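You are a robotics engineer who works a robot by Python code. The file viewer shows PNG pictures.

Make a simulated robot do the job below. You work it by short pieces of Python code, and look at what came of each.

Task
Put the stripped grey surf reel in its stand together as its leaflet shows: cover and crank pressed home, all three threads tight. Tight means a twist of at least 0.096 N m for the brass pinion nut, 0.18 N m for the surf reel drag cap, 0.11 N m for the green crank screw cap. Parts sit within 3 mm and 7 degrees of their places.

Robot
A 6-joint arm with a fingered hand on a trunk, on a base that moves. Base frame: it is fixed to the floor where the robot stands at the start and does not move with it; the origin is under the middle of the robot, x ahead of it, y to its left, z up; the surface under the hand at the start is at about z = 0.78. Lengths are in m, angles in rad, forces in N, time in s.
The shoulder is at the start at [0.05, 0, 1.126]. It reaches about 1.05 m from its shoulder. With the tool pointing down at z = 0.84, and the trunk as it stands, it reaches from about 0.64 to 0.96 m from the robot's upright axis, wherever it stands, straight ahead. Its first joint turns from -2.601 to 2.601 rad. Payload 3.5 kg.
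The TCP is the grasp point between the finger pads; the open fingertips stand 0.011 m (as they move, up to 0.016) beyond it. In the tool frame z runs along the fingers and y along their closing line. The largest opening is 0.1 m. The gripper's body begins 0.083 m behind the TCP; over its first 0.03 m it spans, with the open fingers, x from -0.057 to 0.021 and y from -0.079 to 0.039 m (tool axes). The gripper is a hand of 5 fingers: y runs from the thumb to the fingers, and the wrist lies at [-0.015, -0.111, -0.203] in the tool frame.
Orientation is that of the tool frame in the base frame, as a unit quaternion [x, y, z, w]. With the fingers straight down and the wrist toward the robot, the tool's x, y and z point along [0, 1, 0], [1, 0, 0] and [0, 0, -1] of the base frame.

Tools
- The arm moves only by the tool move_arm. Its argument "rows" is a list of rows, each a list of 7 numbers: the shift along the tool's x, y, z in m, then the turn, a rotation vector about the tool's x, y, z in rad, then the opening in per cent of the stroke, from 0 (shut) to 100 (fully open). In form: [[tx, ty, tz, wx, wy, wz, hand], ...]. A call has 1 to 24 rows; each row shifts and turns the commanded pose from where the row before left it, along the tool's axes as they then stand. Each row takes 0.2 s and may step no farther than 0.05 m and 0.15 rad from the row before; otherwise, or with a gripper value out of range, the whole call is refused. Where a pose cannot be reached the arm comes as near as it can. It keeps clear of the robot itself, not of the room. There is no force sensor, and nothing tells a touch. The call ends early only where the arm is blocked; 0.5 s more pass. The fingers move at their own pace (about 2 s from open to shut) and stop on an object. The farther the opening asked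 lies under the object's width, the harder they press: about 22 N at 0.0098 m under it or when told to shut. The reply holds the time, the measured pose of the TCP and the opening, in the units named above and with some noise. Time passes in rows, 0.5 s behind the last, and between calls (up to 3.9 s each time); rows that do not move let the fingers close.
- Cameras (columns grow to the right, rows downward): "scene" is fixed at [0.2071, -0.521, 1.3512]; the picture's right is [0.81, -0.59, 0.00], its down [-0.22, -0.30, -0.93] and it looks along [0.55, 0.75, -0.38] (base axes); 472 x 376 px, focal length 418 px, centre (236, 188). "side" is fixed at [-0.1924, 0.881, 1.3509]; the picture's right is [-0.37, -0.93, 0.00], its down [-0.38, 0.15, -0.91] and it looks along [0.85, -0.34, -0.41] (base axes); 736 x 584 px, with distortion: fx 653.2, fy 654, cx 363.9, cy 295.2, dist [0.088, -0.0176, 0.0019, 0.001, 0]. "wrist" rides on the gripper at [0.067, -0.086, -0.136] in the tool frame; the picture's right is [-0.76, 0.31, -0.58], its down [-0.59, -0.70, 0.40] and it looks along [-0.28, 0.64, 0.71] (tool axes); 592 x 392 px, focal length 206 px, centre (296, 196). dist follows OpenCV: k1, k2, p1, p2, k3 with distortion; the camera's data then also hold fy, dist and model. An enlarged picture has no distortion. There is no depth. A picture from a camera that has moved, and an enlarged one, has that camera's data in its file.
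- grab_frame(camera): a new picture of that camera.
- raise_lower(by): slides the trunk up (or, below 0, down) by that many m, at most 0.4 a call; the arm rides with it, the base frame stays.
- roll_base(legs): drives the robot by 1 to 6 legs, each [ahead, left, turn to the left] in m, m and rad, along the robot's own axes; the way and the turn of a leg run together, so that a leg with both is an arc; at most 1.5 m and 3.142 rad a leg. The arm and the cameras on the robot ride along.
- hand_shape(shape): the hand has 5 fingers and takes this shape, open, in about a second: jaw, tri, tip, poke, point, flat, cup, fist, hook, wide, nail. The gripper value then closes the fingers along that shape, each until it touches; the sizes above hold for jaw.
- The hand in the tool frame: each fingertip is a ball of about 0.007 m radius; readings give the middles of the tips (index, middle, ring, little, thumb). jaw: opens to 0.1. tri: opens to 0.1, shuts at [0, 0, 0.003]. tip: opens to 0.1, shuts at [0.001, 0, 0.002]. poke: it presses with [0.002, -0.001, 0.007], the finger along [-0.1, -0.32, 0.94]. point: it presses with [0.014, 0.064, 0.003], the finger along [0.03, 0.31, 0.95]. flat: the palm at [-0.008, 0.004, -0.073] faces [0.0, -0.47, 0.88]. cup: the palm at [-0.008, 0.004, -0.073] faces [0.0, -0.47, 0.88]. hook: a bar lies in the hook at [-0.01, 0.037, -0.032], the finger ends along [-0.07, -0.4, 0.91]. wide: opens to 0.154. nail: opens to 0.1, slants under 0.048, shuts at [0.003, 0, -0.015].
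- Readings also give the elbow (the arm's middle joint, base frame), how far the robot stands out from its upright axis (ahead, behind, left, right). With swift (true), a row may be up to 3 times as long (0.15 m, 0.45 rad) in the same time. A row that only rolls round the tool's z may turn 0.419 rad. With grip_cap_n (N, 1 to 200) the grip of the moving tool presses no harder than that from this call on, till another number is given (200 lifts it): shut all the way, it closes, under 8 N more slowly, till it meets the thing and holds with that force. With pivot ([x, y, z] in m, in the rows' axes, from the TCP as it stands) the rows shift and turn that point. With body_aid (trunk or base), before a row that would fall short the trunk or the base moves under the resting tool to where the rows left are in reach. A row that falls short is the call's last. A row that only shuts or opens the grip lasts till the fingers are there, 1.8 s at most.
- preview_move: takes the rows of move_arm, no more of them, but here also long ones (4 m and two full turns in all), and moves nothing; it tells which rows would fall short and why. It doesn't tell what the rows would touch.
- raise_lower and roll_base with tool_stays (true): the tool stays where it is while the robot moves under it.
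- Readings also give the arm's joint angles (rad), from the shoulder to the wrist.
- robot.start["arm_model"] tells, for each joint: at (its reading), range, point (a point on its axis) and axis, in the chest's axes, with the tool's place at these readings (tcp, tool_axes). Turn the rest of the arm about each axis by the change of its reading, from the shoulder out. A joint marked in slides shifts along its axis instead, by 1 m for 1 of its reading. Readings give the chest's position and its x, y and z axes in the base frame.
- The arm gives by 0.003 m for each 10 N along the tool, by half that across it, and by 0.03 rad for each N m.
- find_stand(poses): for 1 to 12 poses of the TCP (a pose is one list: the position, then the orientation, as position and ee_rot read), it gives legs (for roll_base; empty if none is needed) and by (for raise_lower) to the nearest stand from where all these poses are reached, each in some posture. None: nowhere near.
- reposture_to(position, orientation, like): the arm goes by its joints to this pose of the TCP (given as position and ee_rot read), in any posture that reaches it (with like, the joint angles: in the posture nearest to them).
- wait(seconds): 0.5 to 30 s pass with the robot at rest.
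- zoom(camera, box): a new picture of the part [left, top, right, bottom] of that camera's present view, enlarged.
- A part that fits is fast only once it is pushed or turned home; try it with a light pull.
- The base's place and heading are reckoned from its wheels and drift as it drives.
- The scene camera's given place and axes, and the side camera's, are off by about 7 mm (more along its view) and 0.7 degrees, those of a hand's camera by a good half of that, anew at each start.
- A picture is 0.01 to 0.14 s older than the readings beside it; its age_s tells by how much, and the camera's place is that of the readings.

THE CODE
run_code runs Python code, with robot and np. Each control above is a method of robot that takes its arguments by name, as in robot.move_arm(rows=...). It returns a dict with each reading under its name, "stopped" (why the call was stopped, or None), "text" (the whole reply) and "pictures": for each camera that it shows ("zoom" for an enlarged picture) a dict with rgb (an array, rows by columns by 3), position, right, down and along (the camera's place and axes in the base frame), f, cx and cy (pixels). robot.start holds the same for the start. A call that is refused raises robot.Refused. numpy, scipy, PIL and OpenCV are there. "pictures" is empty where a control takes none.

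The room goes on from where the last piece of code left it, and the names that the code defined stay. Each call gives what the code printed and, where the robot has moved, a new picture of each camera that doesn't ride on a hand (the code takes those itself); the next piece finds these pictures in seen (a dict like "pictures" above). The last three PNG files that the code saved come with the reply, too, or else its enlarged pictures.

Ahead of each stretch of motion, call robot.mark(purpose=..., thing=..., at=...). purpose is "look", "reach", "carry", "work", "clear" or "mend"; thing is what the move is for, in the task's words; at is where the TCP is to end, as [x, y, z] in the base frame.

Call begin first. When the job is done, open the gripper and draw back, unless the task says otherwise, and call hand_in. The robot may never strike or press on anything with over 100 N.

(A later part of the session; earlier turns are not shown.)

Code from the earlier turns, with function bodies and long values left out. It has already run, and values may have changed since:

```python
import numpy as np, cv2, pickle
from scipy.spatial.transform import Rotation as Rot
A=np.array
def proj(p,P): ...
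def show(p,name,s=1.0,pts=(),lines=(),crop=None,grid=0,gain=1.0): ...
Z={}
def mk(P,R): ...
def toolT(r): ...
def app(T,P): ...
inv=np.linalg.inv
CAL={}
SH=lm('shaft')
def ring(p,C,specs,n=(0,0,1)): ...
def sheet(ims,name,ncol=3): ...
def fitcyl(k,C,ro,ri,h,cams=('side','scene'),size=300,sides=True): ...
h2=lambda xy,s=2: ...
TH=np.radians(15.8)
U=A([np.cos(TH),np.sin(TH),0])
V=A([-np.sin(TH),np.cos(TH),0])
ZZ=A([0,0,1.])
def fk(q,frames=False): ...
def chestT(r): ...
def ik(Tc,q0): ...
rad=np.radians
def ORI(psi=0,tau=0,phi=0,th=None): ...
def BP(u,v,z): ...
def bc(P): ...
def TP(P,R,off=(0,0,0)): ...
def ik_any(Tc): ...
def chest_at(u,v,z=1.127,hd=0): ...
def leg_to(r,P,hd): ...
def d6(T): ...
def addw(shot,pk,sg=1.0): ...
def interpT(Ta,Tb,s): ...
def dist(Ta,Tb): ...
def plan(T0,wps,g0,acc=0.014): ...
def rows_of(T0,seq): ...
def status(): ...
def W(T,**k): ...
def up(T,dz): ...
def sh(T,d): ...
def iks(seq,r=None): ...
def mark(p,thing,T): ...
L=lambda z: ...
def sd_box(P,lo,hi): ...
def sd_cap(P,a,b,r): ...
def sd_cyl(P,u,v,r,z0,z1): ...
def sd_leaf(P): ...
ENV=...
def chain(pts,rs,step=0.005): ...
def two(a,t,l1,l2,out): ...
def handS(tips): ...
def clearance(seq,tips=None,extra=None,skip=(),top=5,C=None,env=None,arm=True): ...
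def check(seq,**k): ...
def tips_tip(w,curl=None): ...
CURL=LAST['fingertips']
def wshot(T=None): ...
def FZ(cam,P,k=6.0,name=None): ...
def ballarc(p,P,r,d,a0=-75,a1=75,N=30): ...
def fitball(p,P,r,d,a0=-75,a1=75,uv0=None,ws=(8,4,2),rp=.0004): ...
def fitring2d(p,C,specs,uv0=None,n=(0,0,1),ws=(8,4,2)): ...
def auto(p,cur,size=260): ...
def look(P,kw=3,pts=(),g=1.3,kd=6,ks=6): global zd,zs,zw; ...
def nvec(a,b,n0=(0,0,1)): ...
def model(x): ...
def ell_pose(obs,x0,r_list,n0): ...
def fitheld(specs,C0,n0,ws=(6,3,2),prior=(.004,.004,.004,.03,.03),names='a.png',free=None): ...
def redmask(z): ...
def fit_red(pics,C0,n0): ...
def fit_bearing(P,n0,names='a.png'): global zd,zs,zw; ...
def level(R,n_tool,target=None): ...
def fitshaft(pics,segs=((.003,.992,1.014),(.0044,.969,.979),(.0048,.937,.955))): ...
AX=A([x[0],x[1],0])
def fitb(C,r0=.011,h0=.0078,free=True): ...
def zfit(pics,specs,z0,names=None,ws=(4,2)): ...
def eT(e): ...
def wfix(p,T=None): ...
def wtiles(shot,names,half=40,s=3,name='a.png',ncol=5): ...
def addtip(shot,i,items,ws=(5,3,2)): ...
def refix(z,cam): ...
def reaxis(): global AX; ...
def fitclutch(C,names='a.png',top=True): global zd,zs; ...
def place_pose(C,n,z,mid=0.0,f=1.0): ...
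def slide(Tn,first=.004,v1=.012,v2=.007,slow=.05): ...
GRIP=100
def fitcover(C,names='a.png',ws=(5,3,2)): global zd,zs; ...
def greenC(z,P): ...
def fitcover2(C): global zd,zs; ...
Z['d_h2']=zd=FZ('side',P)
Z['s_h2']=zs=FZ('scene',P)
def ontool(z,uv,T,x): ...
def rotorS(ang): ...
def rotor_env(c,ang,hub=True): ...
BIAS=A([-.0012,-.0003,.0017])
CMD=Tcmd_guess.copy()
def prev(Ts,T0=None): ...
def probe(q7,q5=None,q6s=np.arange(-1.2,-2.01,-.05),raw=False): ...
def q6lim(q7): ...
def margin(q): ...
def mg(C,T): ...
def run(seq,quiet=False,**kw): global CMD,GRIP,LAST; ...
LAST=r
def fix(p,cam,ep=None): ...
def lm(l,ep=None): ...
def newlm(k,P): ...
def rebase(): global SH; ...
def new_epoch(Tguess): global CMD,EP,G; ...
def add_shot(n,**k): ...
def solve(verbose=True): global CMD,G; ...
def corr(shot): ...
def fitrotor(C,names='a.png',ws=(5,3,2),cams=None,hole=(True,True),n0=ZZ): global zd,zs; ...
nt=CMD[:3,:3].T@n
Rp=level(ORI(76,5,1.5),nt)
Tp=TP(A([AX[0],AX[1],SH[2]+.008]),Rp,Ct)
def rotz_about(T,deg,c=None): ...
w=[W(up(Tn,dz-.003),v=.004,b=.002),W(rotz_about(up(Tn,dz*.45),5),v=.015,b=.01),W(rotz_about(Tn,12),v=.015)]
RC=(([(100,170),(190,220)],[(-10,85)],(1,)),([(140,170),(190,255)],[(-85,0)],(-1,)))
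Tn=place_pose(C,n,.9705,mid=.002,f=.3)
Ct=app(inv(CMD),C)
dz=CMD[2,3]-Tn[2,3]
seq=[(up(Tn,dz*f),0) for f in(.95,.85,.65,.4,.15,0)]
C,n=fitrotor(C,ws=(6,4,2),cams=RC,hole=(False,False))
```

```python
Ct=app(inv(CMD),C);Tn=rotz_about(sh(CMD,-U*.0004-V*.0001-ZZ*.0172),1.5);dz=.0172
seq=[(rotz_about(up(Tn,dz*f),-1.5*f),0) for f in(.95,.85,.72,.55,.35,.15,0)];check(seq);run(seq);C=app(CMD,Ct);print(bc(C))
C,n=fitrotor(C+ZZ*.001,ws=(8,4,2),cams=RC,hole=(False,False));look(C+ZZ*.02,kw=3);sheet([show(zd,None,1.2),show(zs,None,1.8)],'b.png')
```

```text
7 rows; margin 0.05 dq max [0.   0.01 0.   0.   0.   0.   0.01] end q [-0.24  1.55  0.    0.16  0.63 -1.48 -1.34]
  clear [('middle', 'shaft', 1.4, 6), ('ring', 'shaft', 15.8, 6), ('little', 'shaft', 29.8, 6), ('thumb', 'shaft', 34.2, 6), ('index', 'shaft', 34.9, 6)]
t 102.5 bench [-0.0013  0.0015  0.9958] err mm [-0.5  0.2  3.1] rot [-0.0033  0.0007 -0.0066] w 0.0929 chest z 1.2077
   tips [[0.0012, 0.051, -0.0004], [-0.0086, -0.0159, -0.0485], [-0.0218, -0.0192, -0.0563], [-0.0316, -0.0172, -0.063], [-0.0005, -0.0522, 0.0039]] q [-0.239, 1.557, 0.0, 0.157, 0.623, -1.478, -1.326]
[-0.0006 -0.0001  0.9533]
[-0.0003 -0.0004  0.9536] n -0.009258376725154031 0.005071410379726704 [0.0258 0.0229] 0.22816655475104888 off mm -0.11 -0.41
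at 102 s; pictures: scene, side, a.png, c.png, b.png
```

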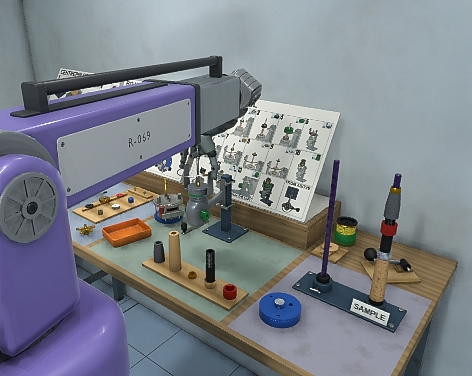

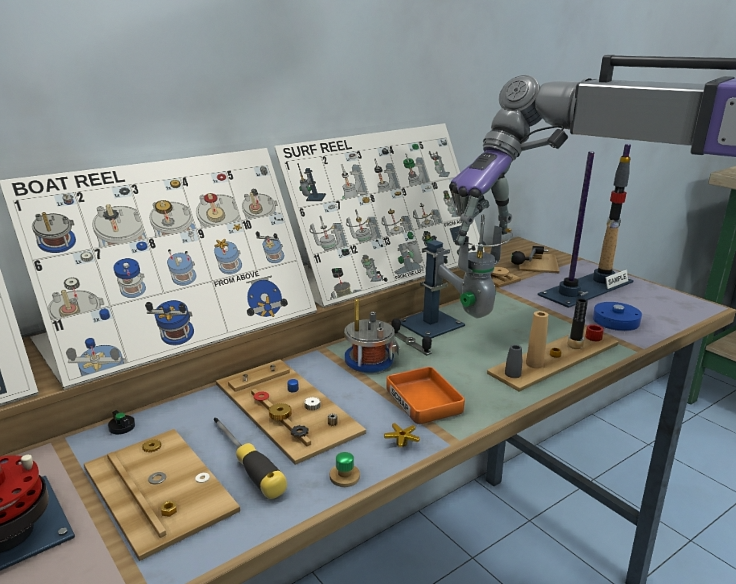

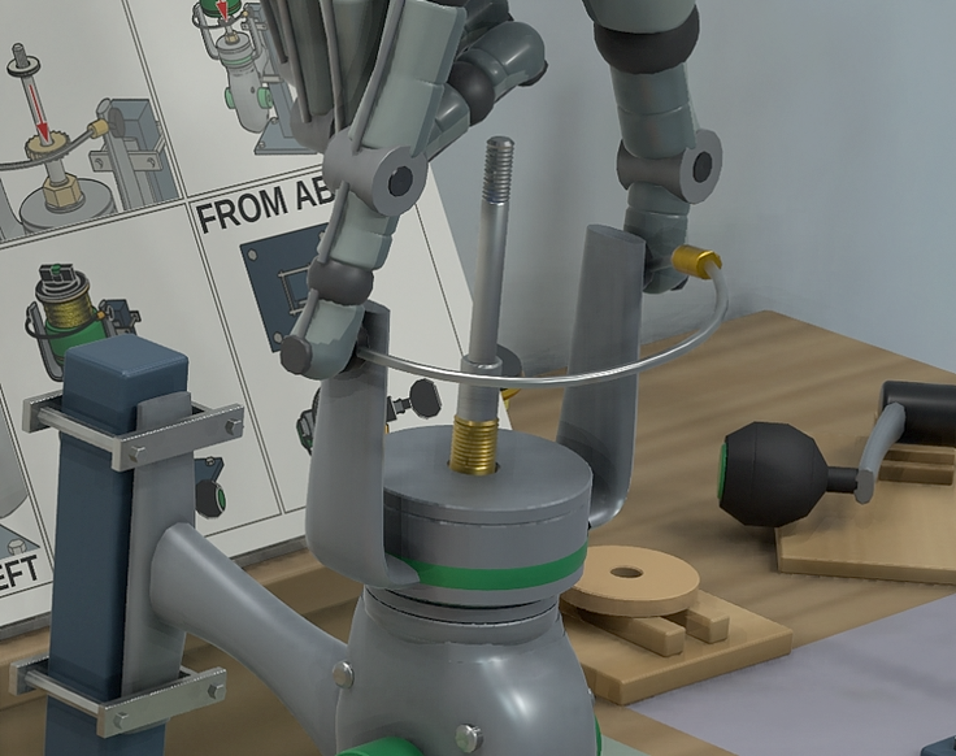

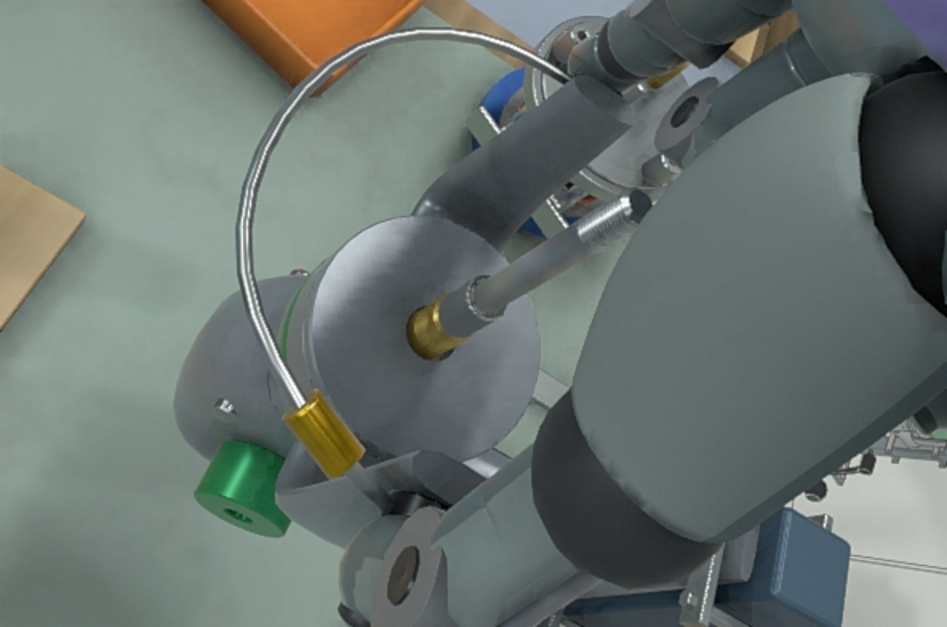

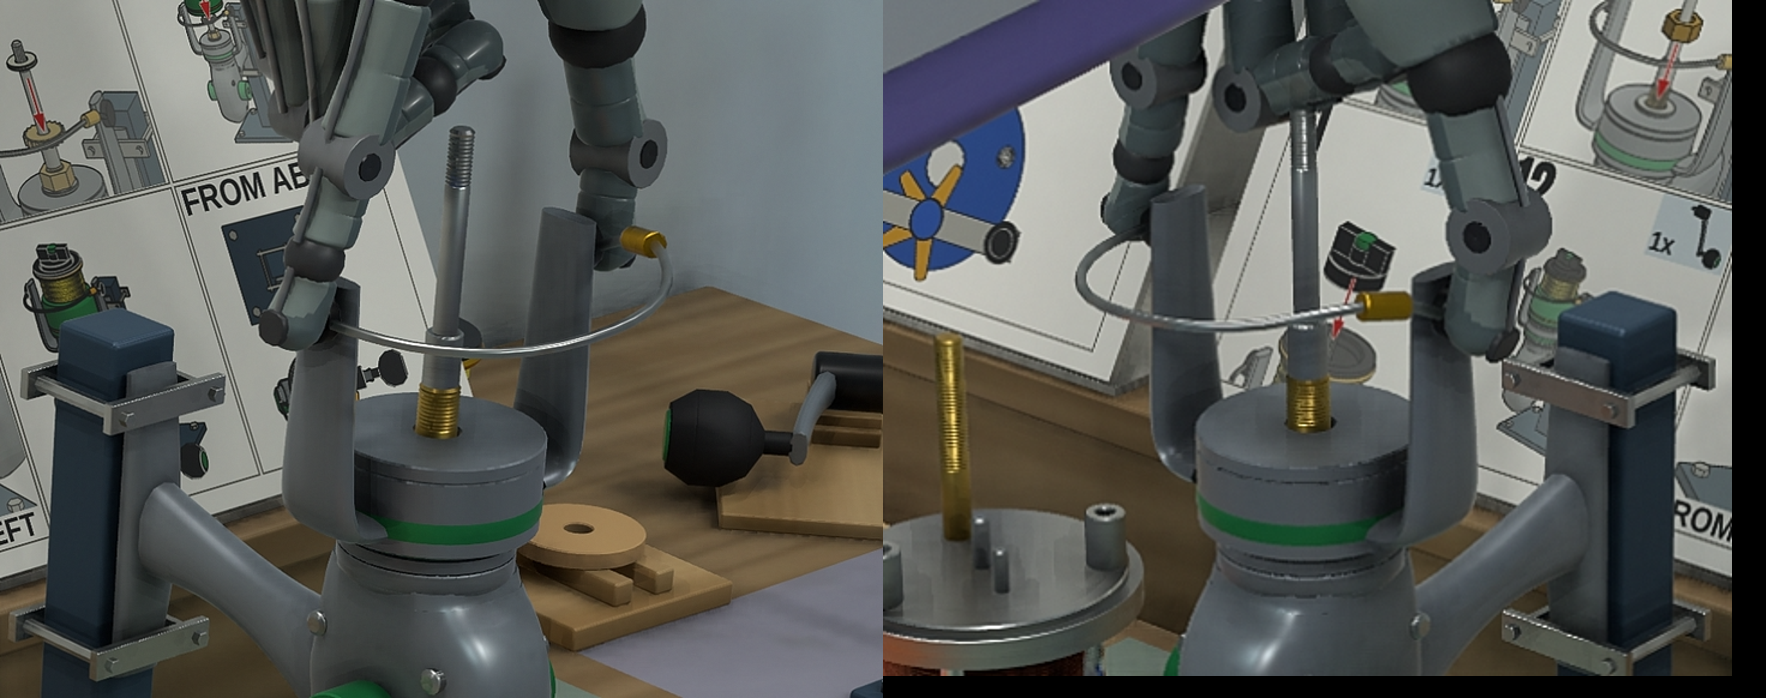

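```python
ENV['rotor']=rotor_env(A([0,0,.9532]),180)
T_a=sh(CMD,U*.001);Tup=TP(BP(0,.03,1.085),ORI(35,0,0))
seq=plan(T_a,[W(up(T_a,.05),v=.025,b=.025),W(Tup,v=.045)],100,acc=.012);check(seq,tips=CURL)
mark('clear','rotor',Tup);run([(CMD,100),(T_a,100)]+seq)
C,n=fitrotor(BP(0,0,.953),ws=(5,3,2),cams=(([(100,170),(190,220)],[(-10,85)],(1,)),([(140,170),(190,255)],[(-85,0)],(-1,))),hole=(False,False),names='c.png')
zd=FZ('side',BP(0,0,.975));zs=FZ('scene',BP(0,0,.975));Z['d_rot']=zd;Z['s_rot']=zs
pts=[BP(0,s*.0395,C[2]+.0456) for s in(1,-1)]
show(zd,'a.png',1.5,pts=[proj(zd,p) for p in pts]);show(zs,'b.png',2.2,pts=[proj(zs,p) for p in pts])
```

```text
12 rows; margin 0.02 dq max [0.03 0.04 0.   0.01 0.08 0.07 0.15] end q [-0.39  1.71  0.    0.08  0.15 -1.09 -0.25]
  clear [('middle', 'shaft', 2.3, 0), ('thumb', 'rotor', 2.3, 0), ('index', 'rotor', 3.4, 0), ('ring', 'shaft', 19.0, 0), ('middle', 'rotor', 25.7, 0)]
t 106.4 bench [-0.0003  0.0293  1.0873] err mm [-0.1 -0.8  2.3] rot [ 0.0007  0.0019 -0.007 ] w 0.0998 chest z 1.2077
   tips [[0.0001, 0.0552, -0.0009], [-0.0086, -0.0121, -0.0328], [-0.0238, -0.0168, -0.041], [-0.0325, -0.0166, -0.0485], [0.0004, -0.0581, 0.0037]] q [-0.393, 1.719, 0.0, 0.077, 0.148, -1.089, -0.237]
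[-0.0003 -0.0005  0.9534] n -0.0023087655522963544 0.001399105110933532 [0.0258 0.0229] 0.21738298729255906 off mm -0.15 -0.46
at 106 s; pictures: scene, side, c.png, a.png, b.png
```

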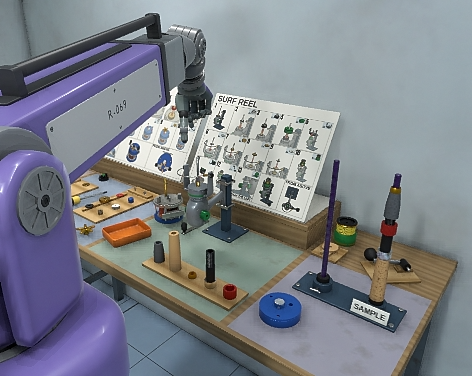

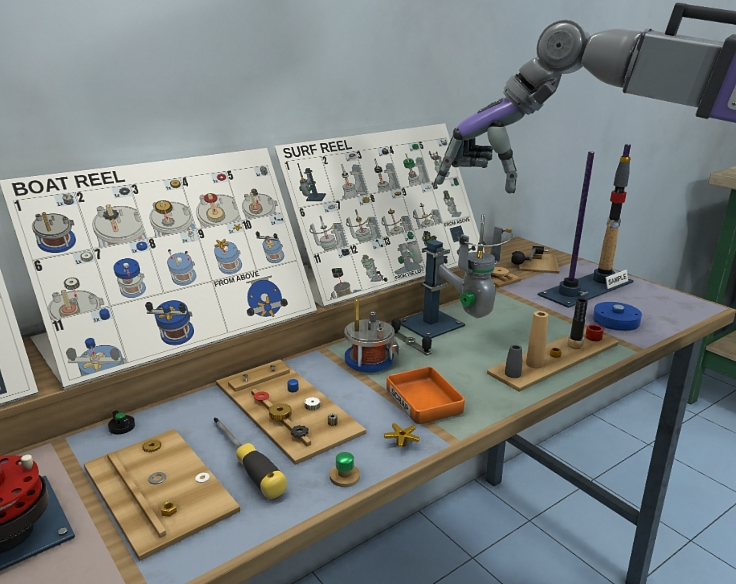

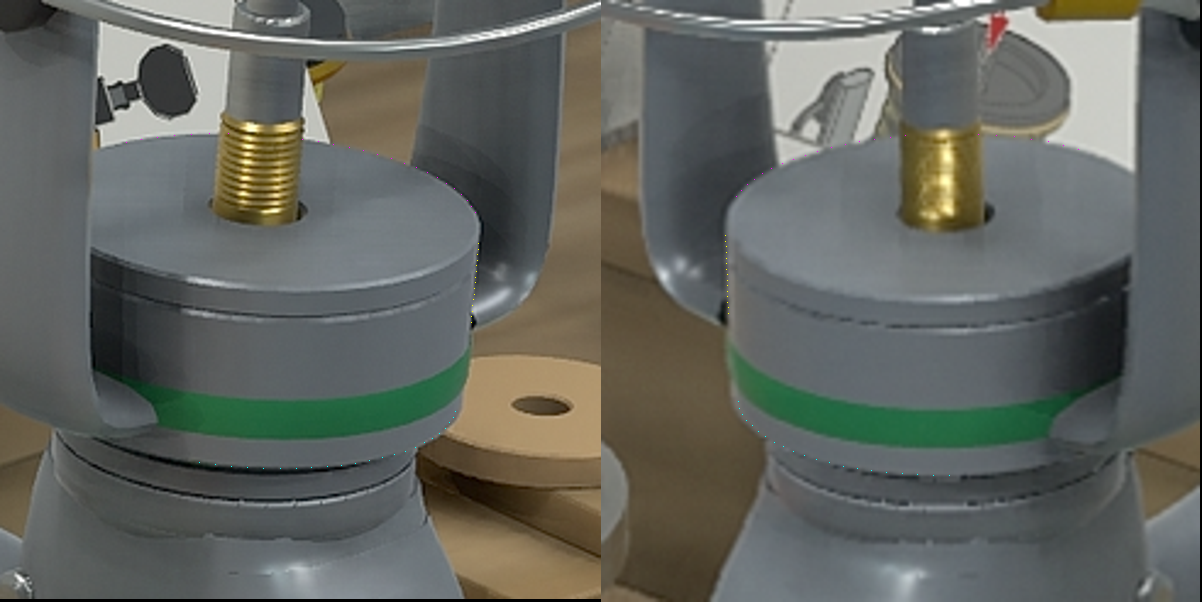

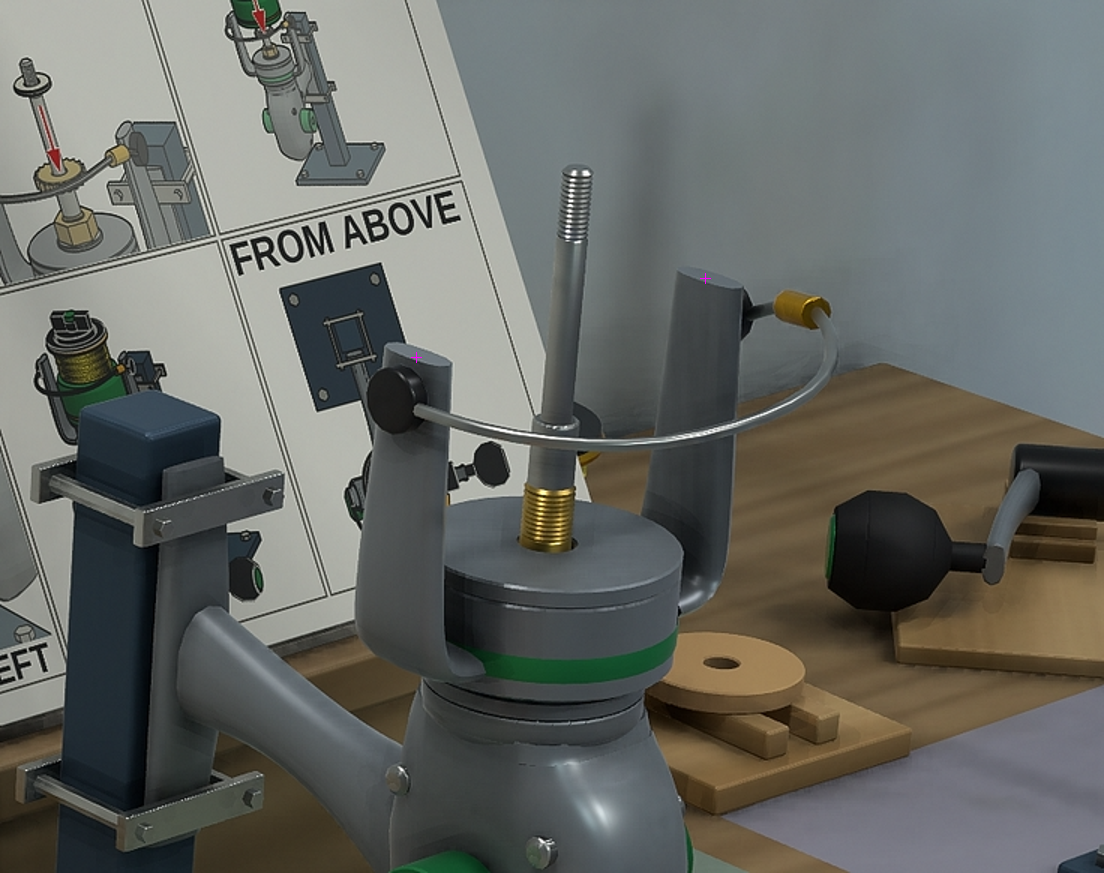

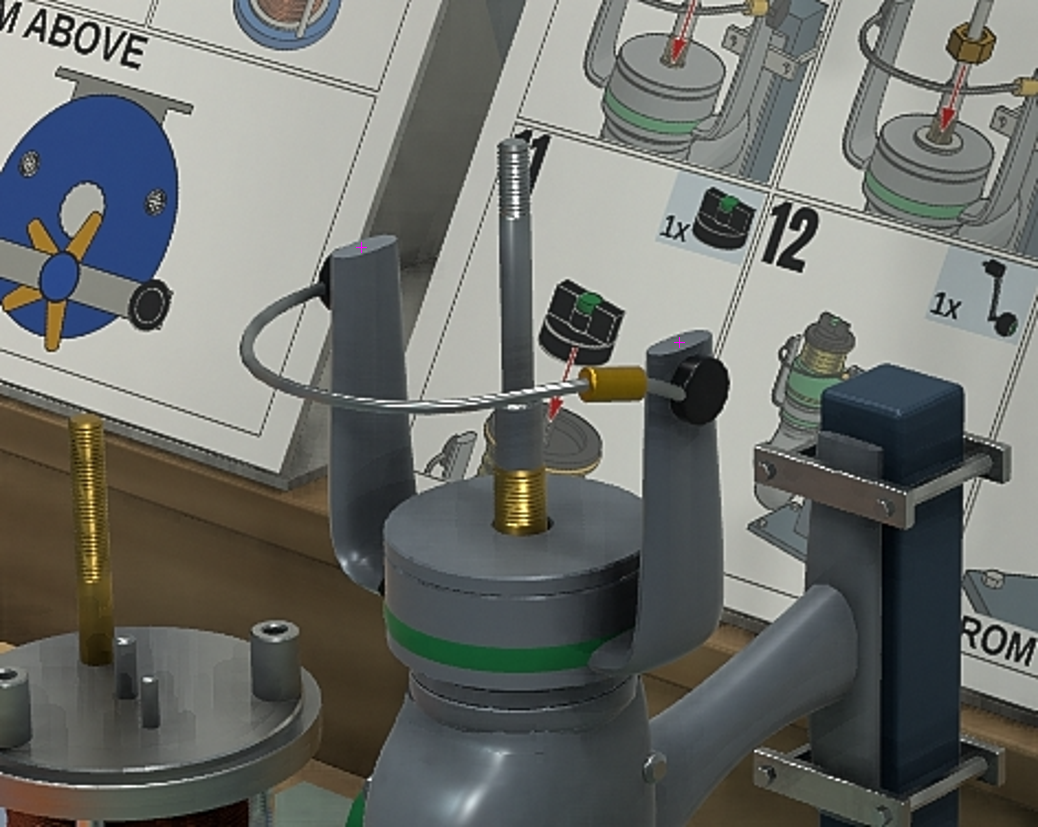

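```python
ZHUB=.9534;ENV['rotor']=rotor_env(A([0,0,ZHUB]),180,hub=False)
ENV['shaft']=lambda P:np.minimum(sd_cyl(P,0,0,.003,.9,1.0295),sd_cyl(P,0,0,.0048,.9,.98))
SHUT=[[0,0,0],[-.0083,-.0156,-.046],[-.0227,-.0195,-.054],[-.0316,-.017,-.0615],[0,0,0]];OPEN=[[0,0,0],[-.009,-.0119,-.0324],[-.0235,-.017,-.0412],[-.033,-.016,-.0487],[0,0,0]]
def tipsN(w,c): t=[list(x) for x in c];t[0]=[.0025,w/2+.007,-.0143];t[4]=[.002,-w/2-.008,-.0148];return t
def tipsT(w,c): t=[list(x) for x in c];t[0]=[.001,w/2+.0062,.003];t[4]=[.0005,-w/2-.0075,.0027];return t
E2={k:ENV[k] for k in('rotor','shaft')}
def cl(T,tips,skip=()): return clearance([(T,0)],tips=tips,env=E2,arm=False,top=2,skip=skip)
print('washer, nail')
for z in(.975,.965,.958):
  for psi in(25,40,55):
    for tau,phi in((10,0),(10,6)):
        T=TP(BP(0,0,z),ORI(psi,tau,phi),(.0025,0,-.007));print(z,psi,tau,phi,cl(T,tipsN(.016,SHUT),skip=(('index','shaft'),('thumb','shaft'))),cl(T,tipsN(.028,OPEN)))
```

```text
washer, nail
0.975 25 10 0 [('thumb', 'rotor', -2.1, 0), ('ring', 'rotor', 5.6, 0)] [('thumb', 'rotor', -6.7, 0), ('ring', 'rotor', -1.1, 0)]
0.975 25 10 6 [('thumb', 'rotor', 0.7, 0), ('middle', 'shaft', 6.2, 0)] [('thumb', 'rotor', -4.4, 0), ('ring', 'rotor', 0.7, 0)]
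0.975 40 10 0 [('thumb', 'rotor', -5.7, 0), ('middle', 'shaft', 5.9, 0)] [('thumb', 'rotor', -7.4, 0), ('ring', 'rotor', -0.2, 0)]
0.975 40 10 6 [('thumb', 'rotor', -2.9, 0), ('middle', 'shaft', 6.2, 0)] [('thumb', 'rotor', -6.5, 0), ('ring', 'rotor', 3.3, 0)]
0.975 55 10 0 [('thumb', 'rotor', -7.7, 0), ('middle', 'shaft', 5.9, 0)] [('thumb', 'rotor', -10.1, 0), ('middle', 'shaft', 5.3, 0)]
0.975 55 10 6 [('thumb', 'rotor', -4.1, 0), ('middle', 'shaft', 6.2, 0)] [('thumb', 'rotor', -8.8, 0), ('middle', 'shaft', 5.4, 0)]
0.965 25 10 0 [('thumb', 'rotor', -4.7, 0), ('ring', 'rotor', -2.1, 0)] [('thumb', 'rotor', -8.3, 0), ('ring', 'rotor', -5.6, 0)]
0.965 25 10 6 [('thumb', 'rotor', -1.0, 0), ('ring', 'rotor', 0.5, 0)] [('ring', 'rotor', -4.8, 0), ('thumb', 'rotor', -4.7, 0)]
0.965 40 10 0 [('thumb', 'rotor', -8.4, 0), ('ring', 'rotor', 0.8, 0)] [('thumb', 'rotor', -8.7, 0), ('ring', 'rotor', -4.5, 0)]
0.965 40 10 6 [('thumb', 'rotor', -4.9, 0), ('ring', 'rotor', 4.9, 0)] [('thumb', 'rotor', -7.5, 0), ('ring', 'rotor', -1.0, 0)]
0.965 55 10 0 [('thumb', 'rotor', -10.2, 0), ('palm', 'shaft', 4.1, 0)] [('thumb', 'rotor', -9.9, 0), ('palm', 'shaft', 4.1, 0)]
0.965 55 10 6 [('thumb', 'rotor', -6.0, 0), ('palm', 'shaft', 6.2, 0)] [('thumb', 'rotor', -9.1, 0), ('middle', 'shaft', 5.4, 0)]
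0.958 25 10 0 [('thumb', 'rotor', -6.7, 0), ('ring', 'rotor', -6.3, 0)] [('thumb', 'rotor', -8.8, 0), ('little', 'rotor', -7.3, 0)]
0.958 25 10 6 [('ring', 'rotor', -4.1, 0), ('thumb', 'rotor', -2.2, 0)] [('thumb', 'rotor', -5.2, 0), ('little', 'rotor', -4.7, 0)]
0.958 40 10 0 [('thumb', 'rotor', -12.0, 0), ('ring', 'rotor', -5.2, 0)] [('thumb', 'rotor', -10.8, 0), ('ring', 'rotor', -4.8, 0)]
0.958 40 10 6 [('thumb', 'rotor', -6.8, 0), ('ring', 'rotor', -0.3, 0)] [('thumb', 'rotor', -8.2, 0), ('ring', 'rotor', -1.1, 0)]
0.958 55 10 0 [('thumb', 'rotor', -12.4, 0), ('palm', 'shaft', -1.6, 0)] [('thumb', 'rotor', -10.7, 0), ('palm', 'shaft', -1.6, 0)]
0.958 55 10 6 [('thumb', 'rotor', -7.3, 0), ('palm', 'shaft', 0.6, 0)] [('thumb', 'rotor', -9.2, 0), ('palm', 'shaft', 0.6, 0)]
at 106 s; pictures: none, as the robot has not moved
```

```python
print('nut, tip')
for tau,phi in((4,0),(4,4),(4,-4),(7,0)):
  print(tau,phi)
  for psi in(-10,0,10,20,30,40,50,60,70):
        T=TP(BP(0,0,.9625),ORI(psi,tau,phi),(.0007,0,.003));a=cl(T,tipsT(.013,SHUT),skip=(('index','shaft'),('thumb','shaft')));b=cl(T,tipsT(.023,OPEN))
        f=lambda L:' '.join('%s/%s %.1f'%(x[0],x[1],x[2]) for x in L);print('  ',psi,f(a),'|',f(b))
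```

```text
nut, tip
4 0
   -10 ring/rotor 0.3 little/rotor 1.5 | ring/rotor -0.0 little/rotor 0.3
   0 middle/shaft 1.7 little/rotor 3.2 | little/rotor 1.3 middle/shaft 1.7
   10 middle/shaft 1.7 ring/rotor 5.6 | middle/shaft 1.7 little/rotor 2.7
   20 middle/shaft 1.7 thumb/rotor 6.2 | middle/shaft 1.7 ring/rotor 2.2
   30 middle/shaft 1.7 thumb/rotor 6.1 | ring/rotor 1.6 middle/shaft 1.7
   40 middle/shaft 1.7 thumb/rotor 2.2 | thumb/rotor -0.4 middle/shaft 1.7
   50 thumb/rotor 0.7 middle/shaft 1.7 | thumb/rotor -2.3 middle/shaft 1.7
   60 thumb/rotor 0.2 middle/shaft 1.7 | thumb/rotor -2.8 middle/shaft 1.7
   70 thumb/rotor -1.5 middle/shaft 1.7 | thumb/rotor -3.0 middle/shaft 1.7
4 4
   -10 ring/rotor 0.8 little/rotor 1.2 | little/rotor 0.1 ring/rotor 0.1
   0 middle/shaft 1.8 ring/rotor 4.0 | little/rotor 1.6 middle/shaft 1.8
   10 middle/shaft 1.8 ring/rotor 6.7 | middle/shaft 1.8 ring/rotor 3.4
   20 middle/shaft 1.8 ring/rotor 9.0 | middle/shaft 1.8 ring/rotor 3.5
   30 middle/shaft 1.8 thumb/rotor 8.2 | middle/shaft 1.8 ring/rotor 3.5
   40 middle/shaft 1.8 thumb/rotor 5.3 | middle/shaft 1.8 thumb/rotor 2.5
   50 middle/shaft 1.8 thumb/rotor 4.0 | thumb/rotor 1.0 middle/shaft 1.8
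   60 middle/shaft 1.8 thumb/rotor 3.6 | thumb/rotor 0.5 middle/shaft 1.8
   70 thumb/rotor 0.6 middle/shaft 1.8 | thumb/rotor -1.6 middle/shaft 1.8
4 -4
   -10 ring/rotor 0.0 middle/shaft 1.5 | thumb/rotor -0.2 ring/rotor -0.1
   0 middle/shaft 1.5 little/rotor 2.5 | thumb/rotor -0.2 little/rotor 1.2
   10 middle/shaft 1.5 thumb/rotor 2.9 | thumb/rotor -0.2 middle/shaft 1.7
   20 middle/shaft 1.5 thumb/rotor 2.9 | thumb/rotor -0.2 ring/rotor 1.0
   30 middle/shaft 1.5 thumb/rotor 2.9 | ring/rotor -0.3 thumb/rotor -0.2
   40 thumb/rotor -0.9 middle/shaft 1.5 | thumb/rotor -2.8 ring/rotor -0.2
   50 thumb/rotor -2.8 middle/shaft 1.5 | thumb/rotor -5.7 ring/rotor 0.9
   60 thumb/rotor -3.4 middle/shaft 1.5 | thumb/rotor -6.1 middle/shaft 1.7
   70 thumb/rotor -2.8 middle/shaft 1.5 | thumb/rotor -3.3 middle/shaft 1.7
7 0
   -10 ring/rotor -1.9 little/rotor 0.2 | ring/rotor -2.0 little/rotor -0.7
   0 ring/rotor 0.8 little/rotor 1.9 | ring/rotor -0.3 little/rotor -0.3
   10 ring/rotor 3.1 middle/shaft 3.8 | ring/rotor 0.3 little/rotor 0.8
   20 middle/shaft 3.8 ring/rotor 5.1 | ring/rotor -0.3 little/rotor 2.3
   30 middle/shaft 3.8 thumb/rotor 4.4 | ring/rotor -0.7 thumb/rotor 2.7
   40 thumb/rotor 1.3 middle/shaft 3.8 | thumb/rotor -1.5 ring/rotor -0.3
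   50 thumb/rotor 0.2 middle/shaft 3.8 | thumb/rotor -2.7 ring/rotor 3.0
   60 thumb/rotor 0.2 middle/shaft 3.8 | thumb/rotor -2.9 middle/shaft 3.5
   70 thumb/rotor -2.9 middle/shaft 3.8 | thumb/rotor -4.7 middle/shaft 3.5
at 106 s; pictures: none, as the robot has not moved
```

```python
def baseT(r): x,y,h=r['robot x, y, heading'];return mk([x,y,0],Rot.from_euler('z',h).as_matrix())
def drive(u,v,hd=0,**kw):
    global LAST
    r0=LAST;E=CMD@inv(sh(toolT(r0),-BIAS));Ez=Rot.from_matrix(E[:3,:3]).as_rotvec()[2]
    leg=leg_to(r0,BP(u,v,0),TH+rad(hd)-Ez);print('leg',np.round(leg,3))
    r=robot.roll_base(legs=[leg],**kw);LAST=r
    if r['stopped']: print(r['text'])
    Tn=CMD if kw.get('tool_stays') else baseT(r)@inv(baseT(r0))@CMD
    print('reading - guess',(A(r['position'])-BIAS-Tn[:3,3])*1000);new_epoch(Tn);status()
Pw=lm('washer');mark('reach','washer',Pw)
LAST=robot.hand_shape(shape='nail');GRIP=100
drive(-.68,.05);add_shot('w8');show(wshot(),'b.png',2)
wtiles('w8',['washer','white','gear','nut','dragcap','star','wgear','boatpin','sbolt','boltBL'],half=60,s=2)
```

```text
leg [-0.039  0.307 -0.001]
reading - guess [ 0.1636 -2.4319  1.1   ]
t 109.5 bench [-0.0379  0.3269  1.0878] err mm [-1.  -2.7  2.8] rot [ 0.0013  0.0038 -0.0093] w 0.0998 chest z 1.2089
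   tips [[0.0001, 0.0552, -0.0009], [-0.0086, -0.0121, -0.0328], [-0.0238, -0.0168, -0.041], [-0.0325, -0.0166, -0.0485], [0.0004, -0.0581, 0.0037]] q [-0.391, 1.721, 0.0, 0.075, 0.15, -1.091, -0.241]
at 110 s; pictures: scene, side, b.png, a.png
```

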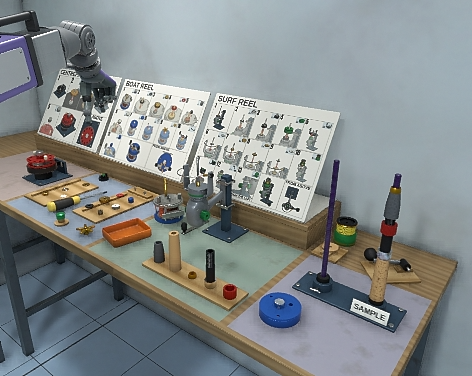

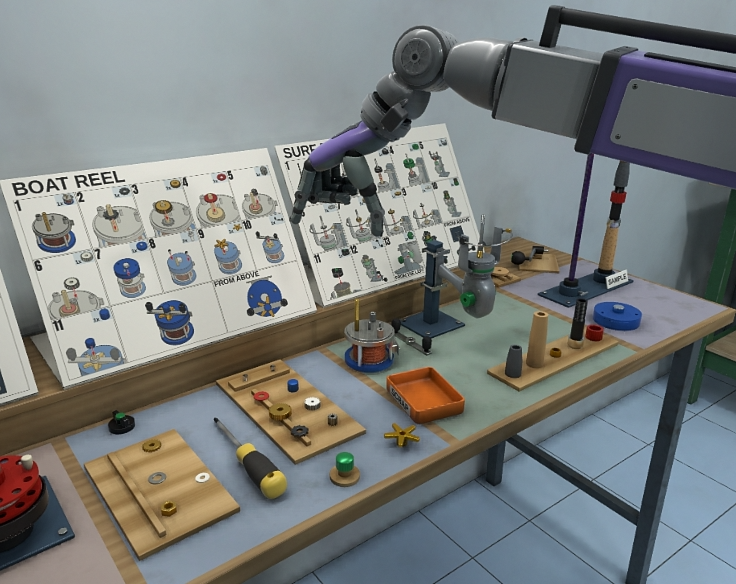

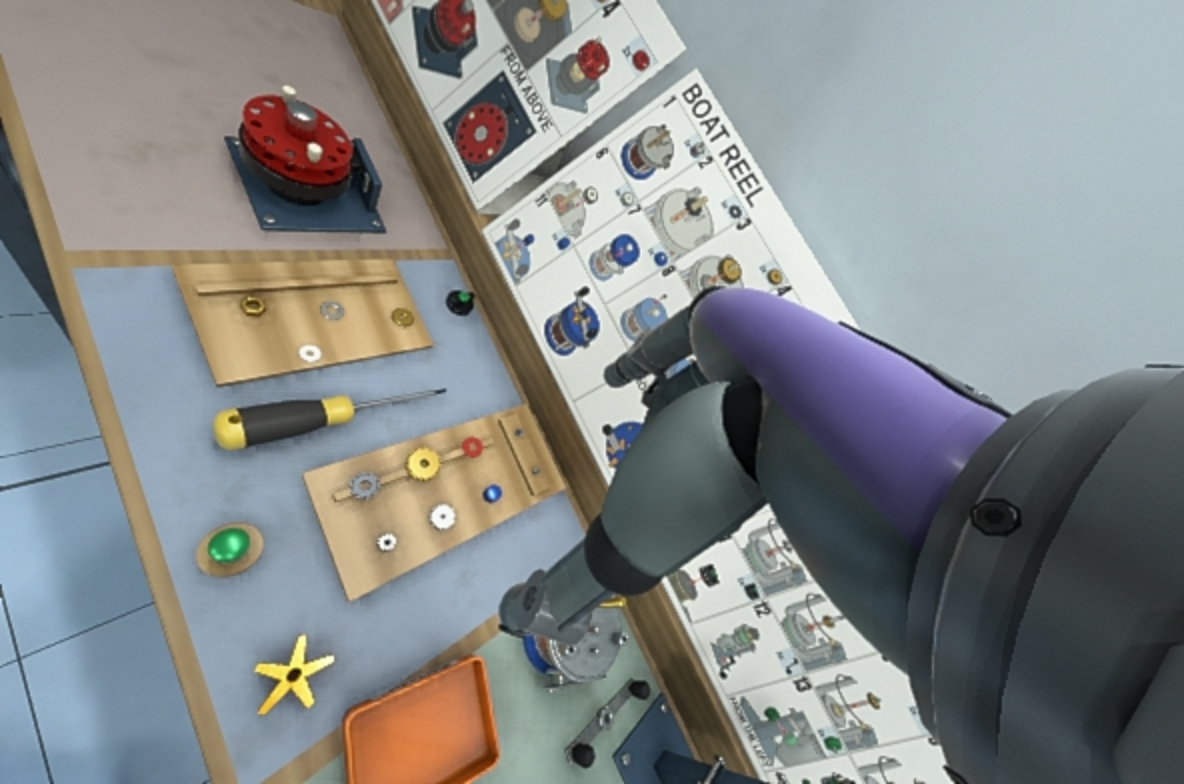

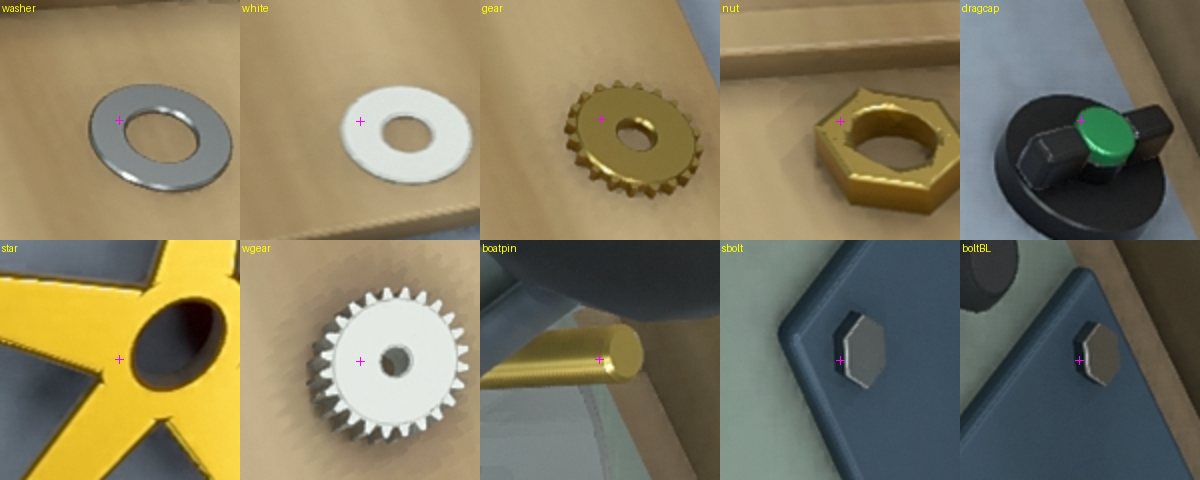

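```python
addw('w8',{'washer':(161,135),'white':(406,134),'gear':(636,134),'nut':(894,137),'dragcap':(1108,132),'star':(178,344),'wgear':(396,361),'boatpin':(625,352),'sbolt':(866,351),'boltBL':(1102,353)})
solve();print(CAL['sh','w8'])
for k in('washer','white','gear','nut'): print(k,bc(lm(k)))
ENV['rail']=lambda P:sd_box(P,[-.118,.616,.78],[.065,.625,.794]);ENV['nut']=lambda P:sd_cyl(P,-.0805,.605,.0105,.78,.796);ENV.pop('tray2',None);ENV['tray2']=lambda P:sd_box(P,[-.09,.31,.78],[.14,.42,.803])
ENV['shaft']=lambda P:np.minimum(np.minimum(sd_cyl(P,0,0,.003,.9,1.0295),sd_cyl(P,0,0,.0048,.9,.98)),sd_cyl(P,0,0,.026,.93,ZHUB))
Pw=lm('washer');ZTRAY=Pw[2]-.0015
NAIL=A([.0022,0,-.0146])
Tg=TP([Pw[0],Pw[1],ZTRAY+.0072],ORI(14,0,0),NAIL)
seq=plan(CMD,[W(sh(up(Tg,.10),-V*.03),g=33,b=.09),W(up(Tg,.012),v=.025)],GRIP);check(seq,tips=tipsN(.033,OPEN));check([(Tg,0)],tips=tipsN(.033,OPEN),skip=('tray','table'))
mark('reach','washer',Tg);run(seq,grip_cap_n=5)
tp=app(CMD,A(LAST['fingertips']));look(Pw+ZZ*.01,kw=4,pts=[Pw,tp[0],tp[4]])
```

```text
rms 0.3810241094406462
scene [-0.0072  0.0001  0.0108 -0.0084  0.0134 -0.0145] sd [0.0017 0.0014 0.0011 0.0014 0.002  0.0013]
side [ 0.      0.0029 -0.0089  0.0009 -0.0016 -0.0107] sd [0.0028 0.0017 0.0015 0.0014 0.002  0.0013]
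wrist [ 0.0044  0.0024 -0.0042  0.0031 -0.0002  0.0041] sd [0.0004 0.0004 0.0004 0.0014 0.0014 0.0013]
('ep', 1) [-0.0024  0.0017 -0.0019  0.0014 -0.0017 -0.0002] sd [0.0012 0.0009 0.0021 0.0008 0.001  0.0014]
('ep', 2) [-0.0025  0.0007  0.0073  0.0015 -0.0006 -0.0008] sd [0.0012 0.001  0.0029 0.0008 0.0016 0.0017]
('ep', 3) [-0.0074  0.0022 -0.0001  0.0013  0.0011  0.0009] sd [0.0016 0.0011 0.0029 0.0009 0.0016 0.0018]
axis [-0.0001 -0.      0.    ] 0.17856179850711762
cmd moved mm [-5.4  -0.26  0.53] [0.0027 0.0008 0.0017]
[ 0.     -0.     -0.      0.0001  0.0007  0.    ]
washer [-0.0156  0.5946  0.7884]
white [-0.0506  0.5487  0.7884]
gear [0.0517 0.576  0.7909]
nut [-0.0804  0.6051  0.7946]
13 rows; margin 0.3 dq max [0.05 0.05 0.   0.03 0.08 0.05 0.13] end q [-0.79  1.28  0.    0.27 -0.46 -0.76  0.79]
  clear [('index', 'tray', 11.9, 12), ('thumb', 'tray', 11.9, 12), ('index', 'rail', 12.4, 12), ('thumb', 'nut', 14.5, 12), ('index', 'table', 18.5, 12)]
1 rows; margin 0.28 dq max  end q [-0.79  1.27  0.    0.27 -0.47 -0.75  0.8 ]
  clear [('index', 'rail', 6.9, 0), ('thumb', 'nut', 10.5, 0), ('thumb', 'rail', 20.0, 0), ('middle', 'rail', 21.5, 0), ('ring', 'rail', 37.4, 0)]
t 112.6 bench [-0.0088  0.5885  0.7919] err mm [ 7.1 -2.1  0.4] rot [ 0.      0.     -0.0124] w 0.0328 chest z 1.2082
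   tips [[0.0027, 0.024, -0.0144], [-0.0097, -0.0122, -0.0332], [-0.022, -0.0176, -0.0409], [-0.0325, -0.0166, -0.0485], [0.0011, -0.0242, -0.0149]] q [-0.778, 1.286, 0.0, 0.271, -0.461, -0.766, 0.792]
at 113 s; pictures: scene, side, a.png, b.png, c.png
```

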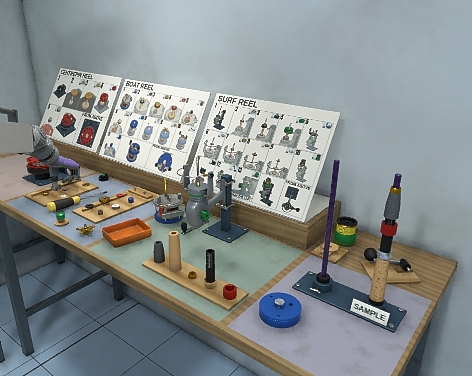

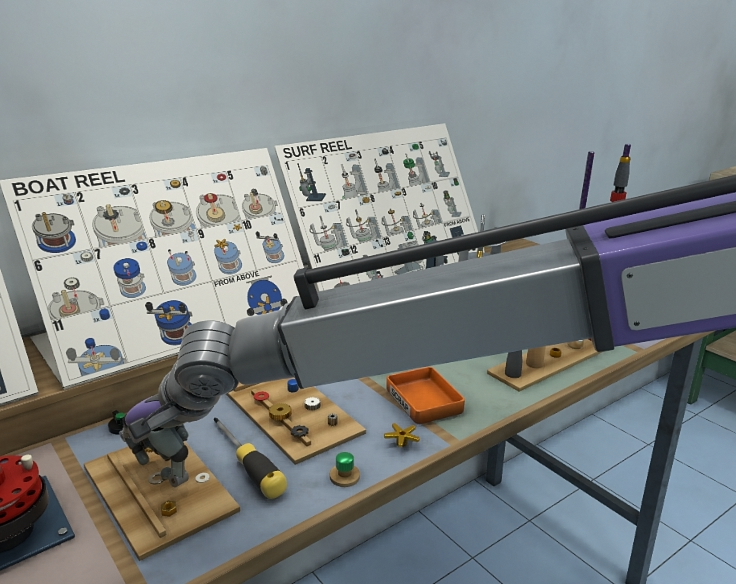

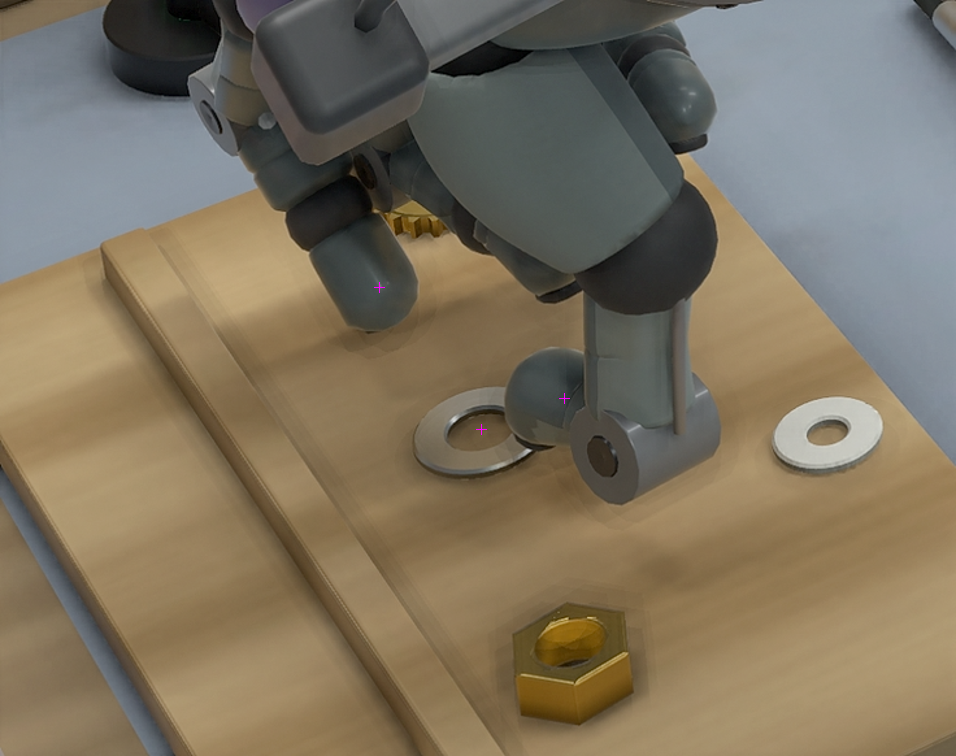

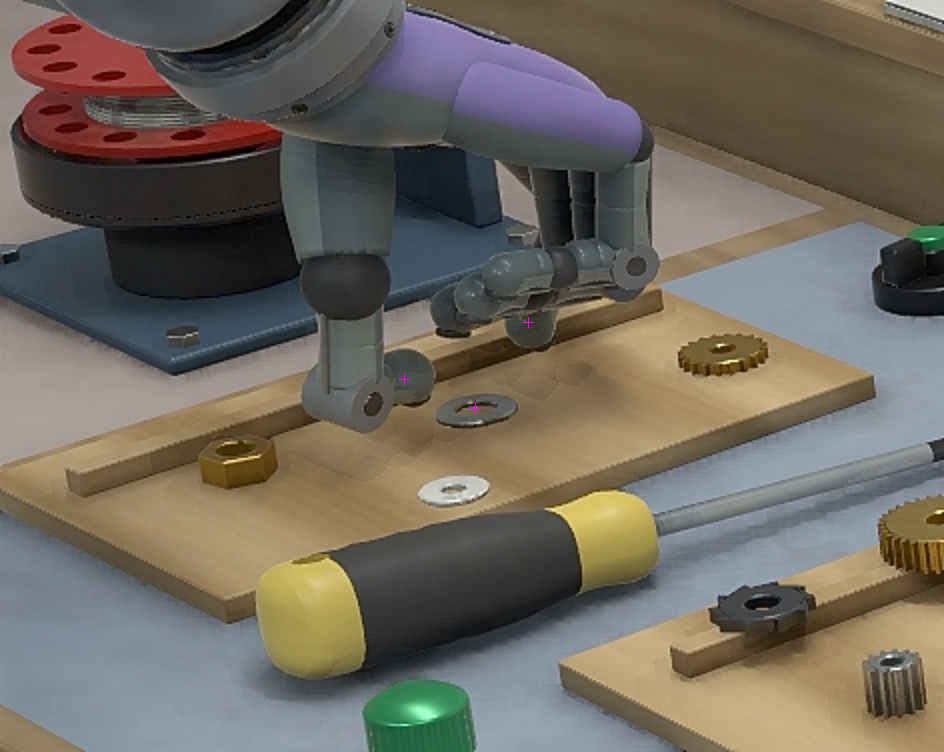

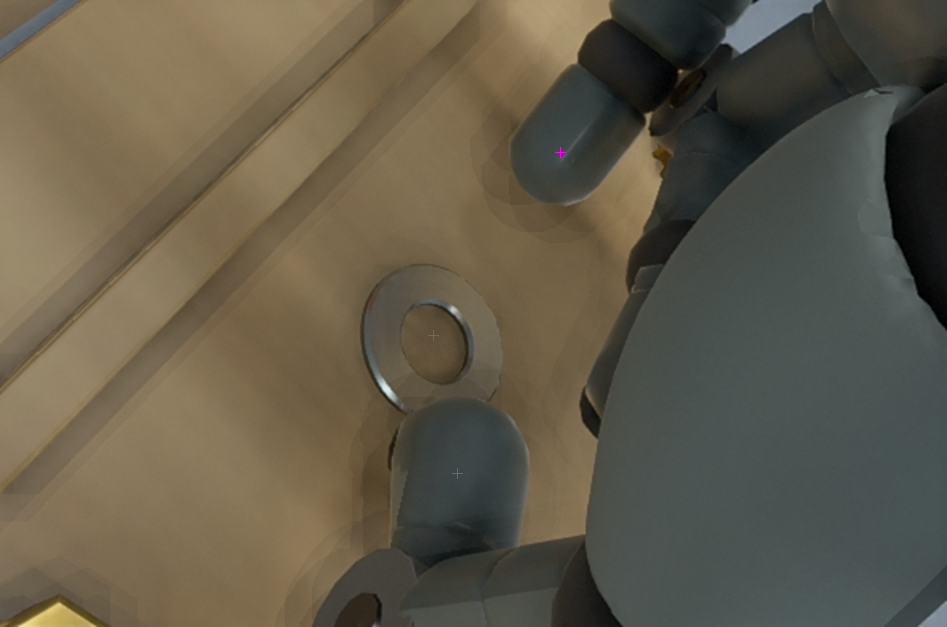

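```python
import inspect
Pw=lm('washer');ft=A(LAST['fingertips']);print(ft,LAST['opening'] if 'opening' in LAST else LAST.keys())
print(bc(Pw),bc(CMD[:3,3]),bc(Tg[:3,3]))
look(Pw+A([0,0,.01]),kw=4,pts=[Pw,app(CMD,ft[0]),app(CMD,ft[4]),app(CMD,NAIL)])
```

```text
[[ 0.0027  0.024  -0.0144]
 [-0.0097 -0.0122 -0.0332]
 [-0.022  -0.0176 -0.0409]
 [-0.0325 -0.0166 -0.0485]
 [ 0.0011 -0.0242 -0.0149]] dict_keys(['stopped', 'text', 'clock', 'position', 'ee_rot', 'grip_width', 'shape', 'fingertips', 'joint angles', 'elbow', "joints allow a turn about the tool's z of", 'trunk travel left (down, up)', 'robot x, y, heading', 'stands out', 'chest position', 'chest axes', 'pictures'])
[-0.0156  0.5946  0.7884] [-0.0151  0.5925  0.7915] [-0.0151  0.5925  0.7795]
at 113 s; pictures: a.png, b.png, c.png
```

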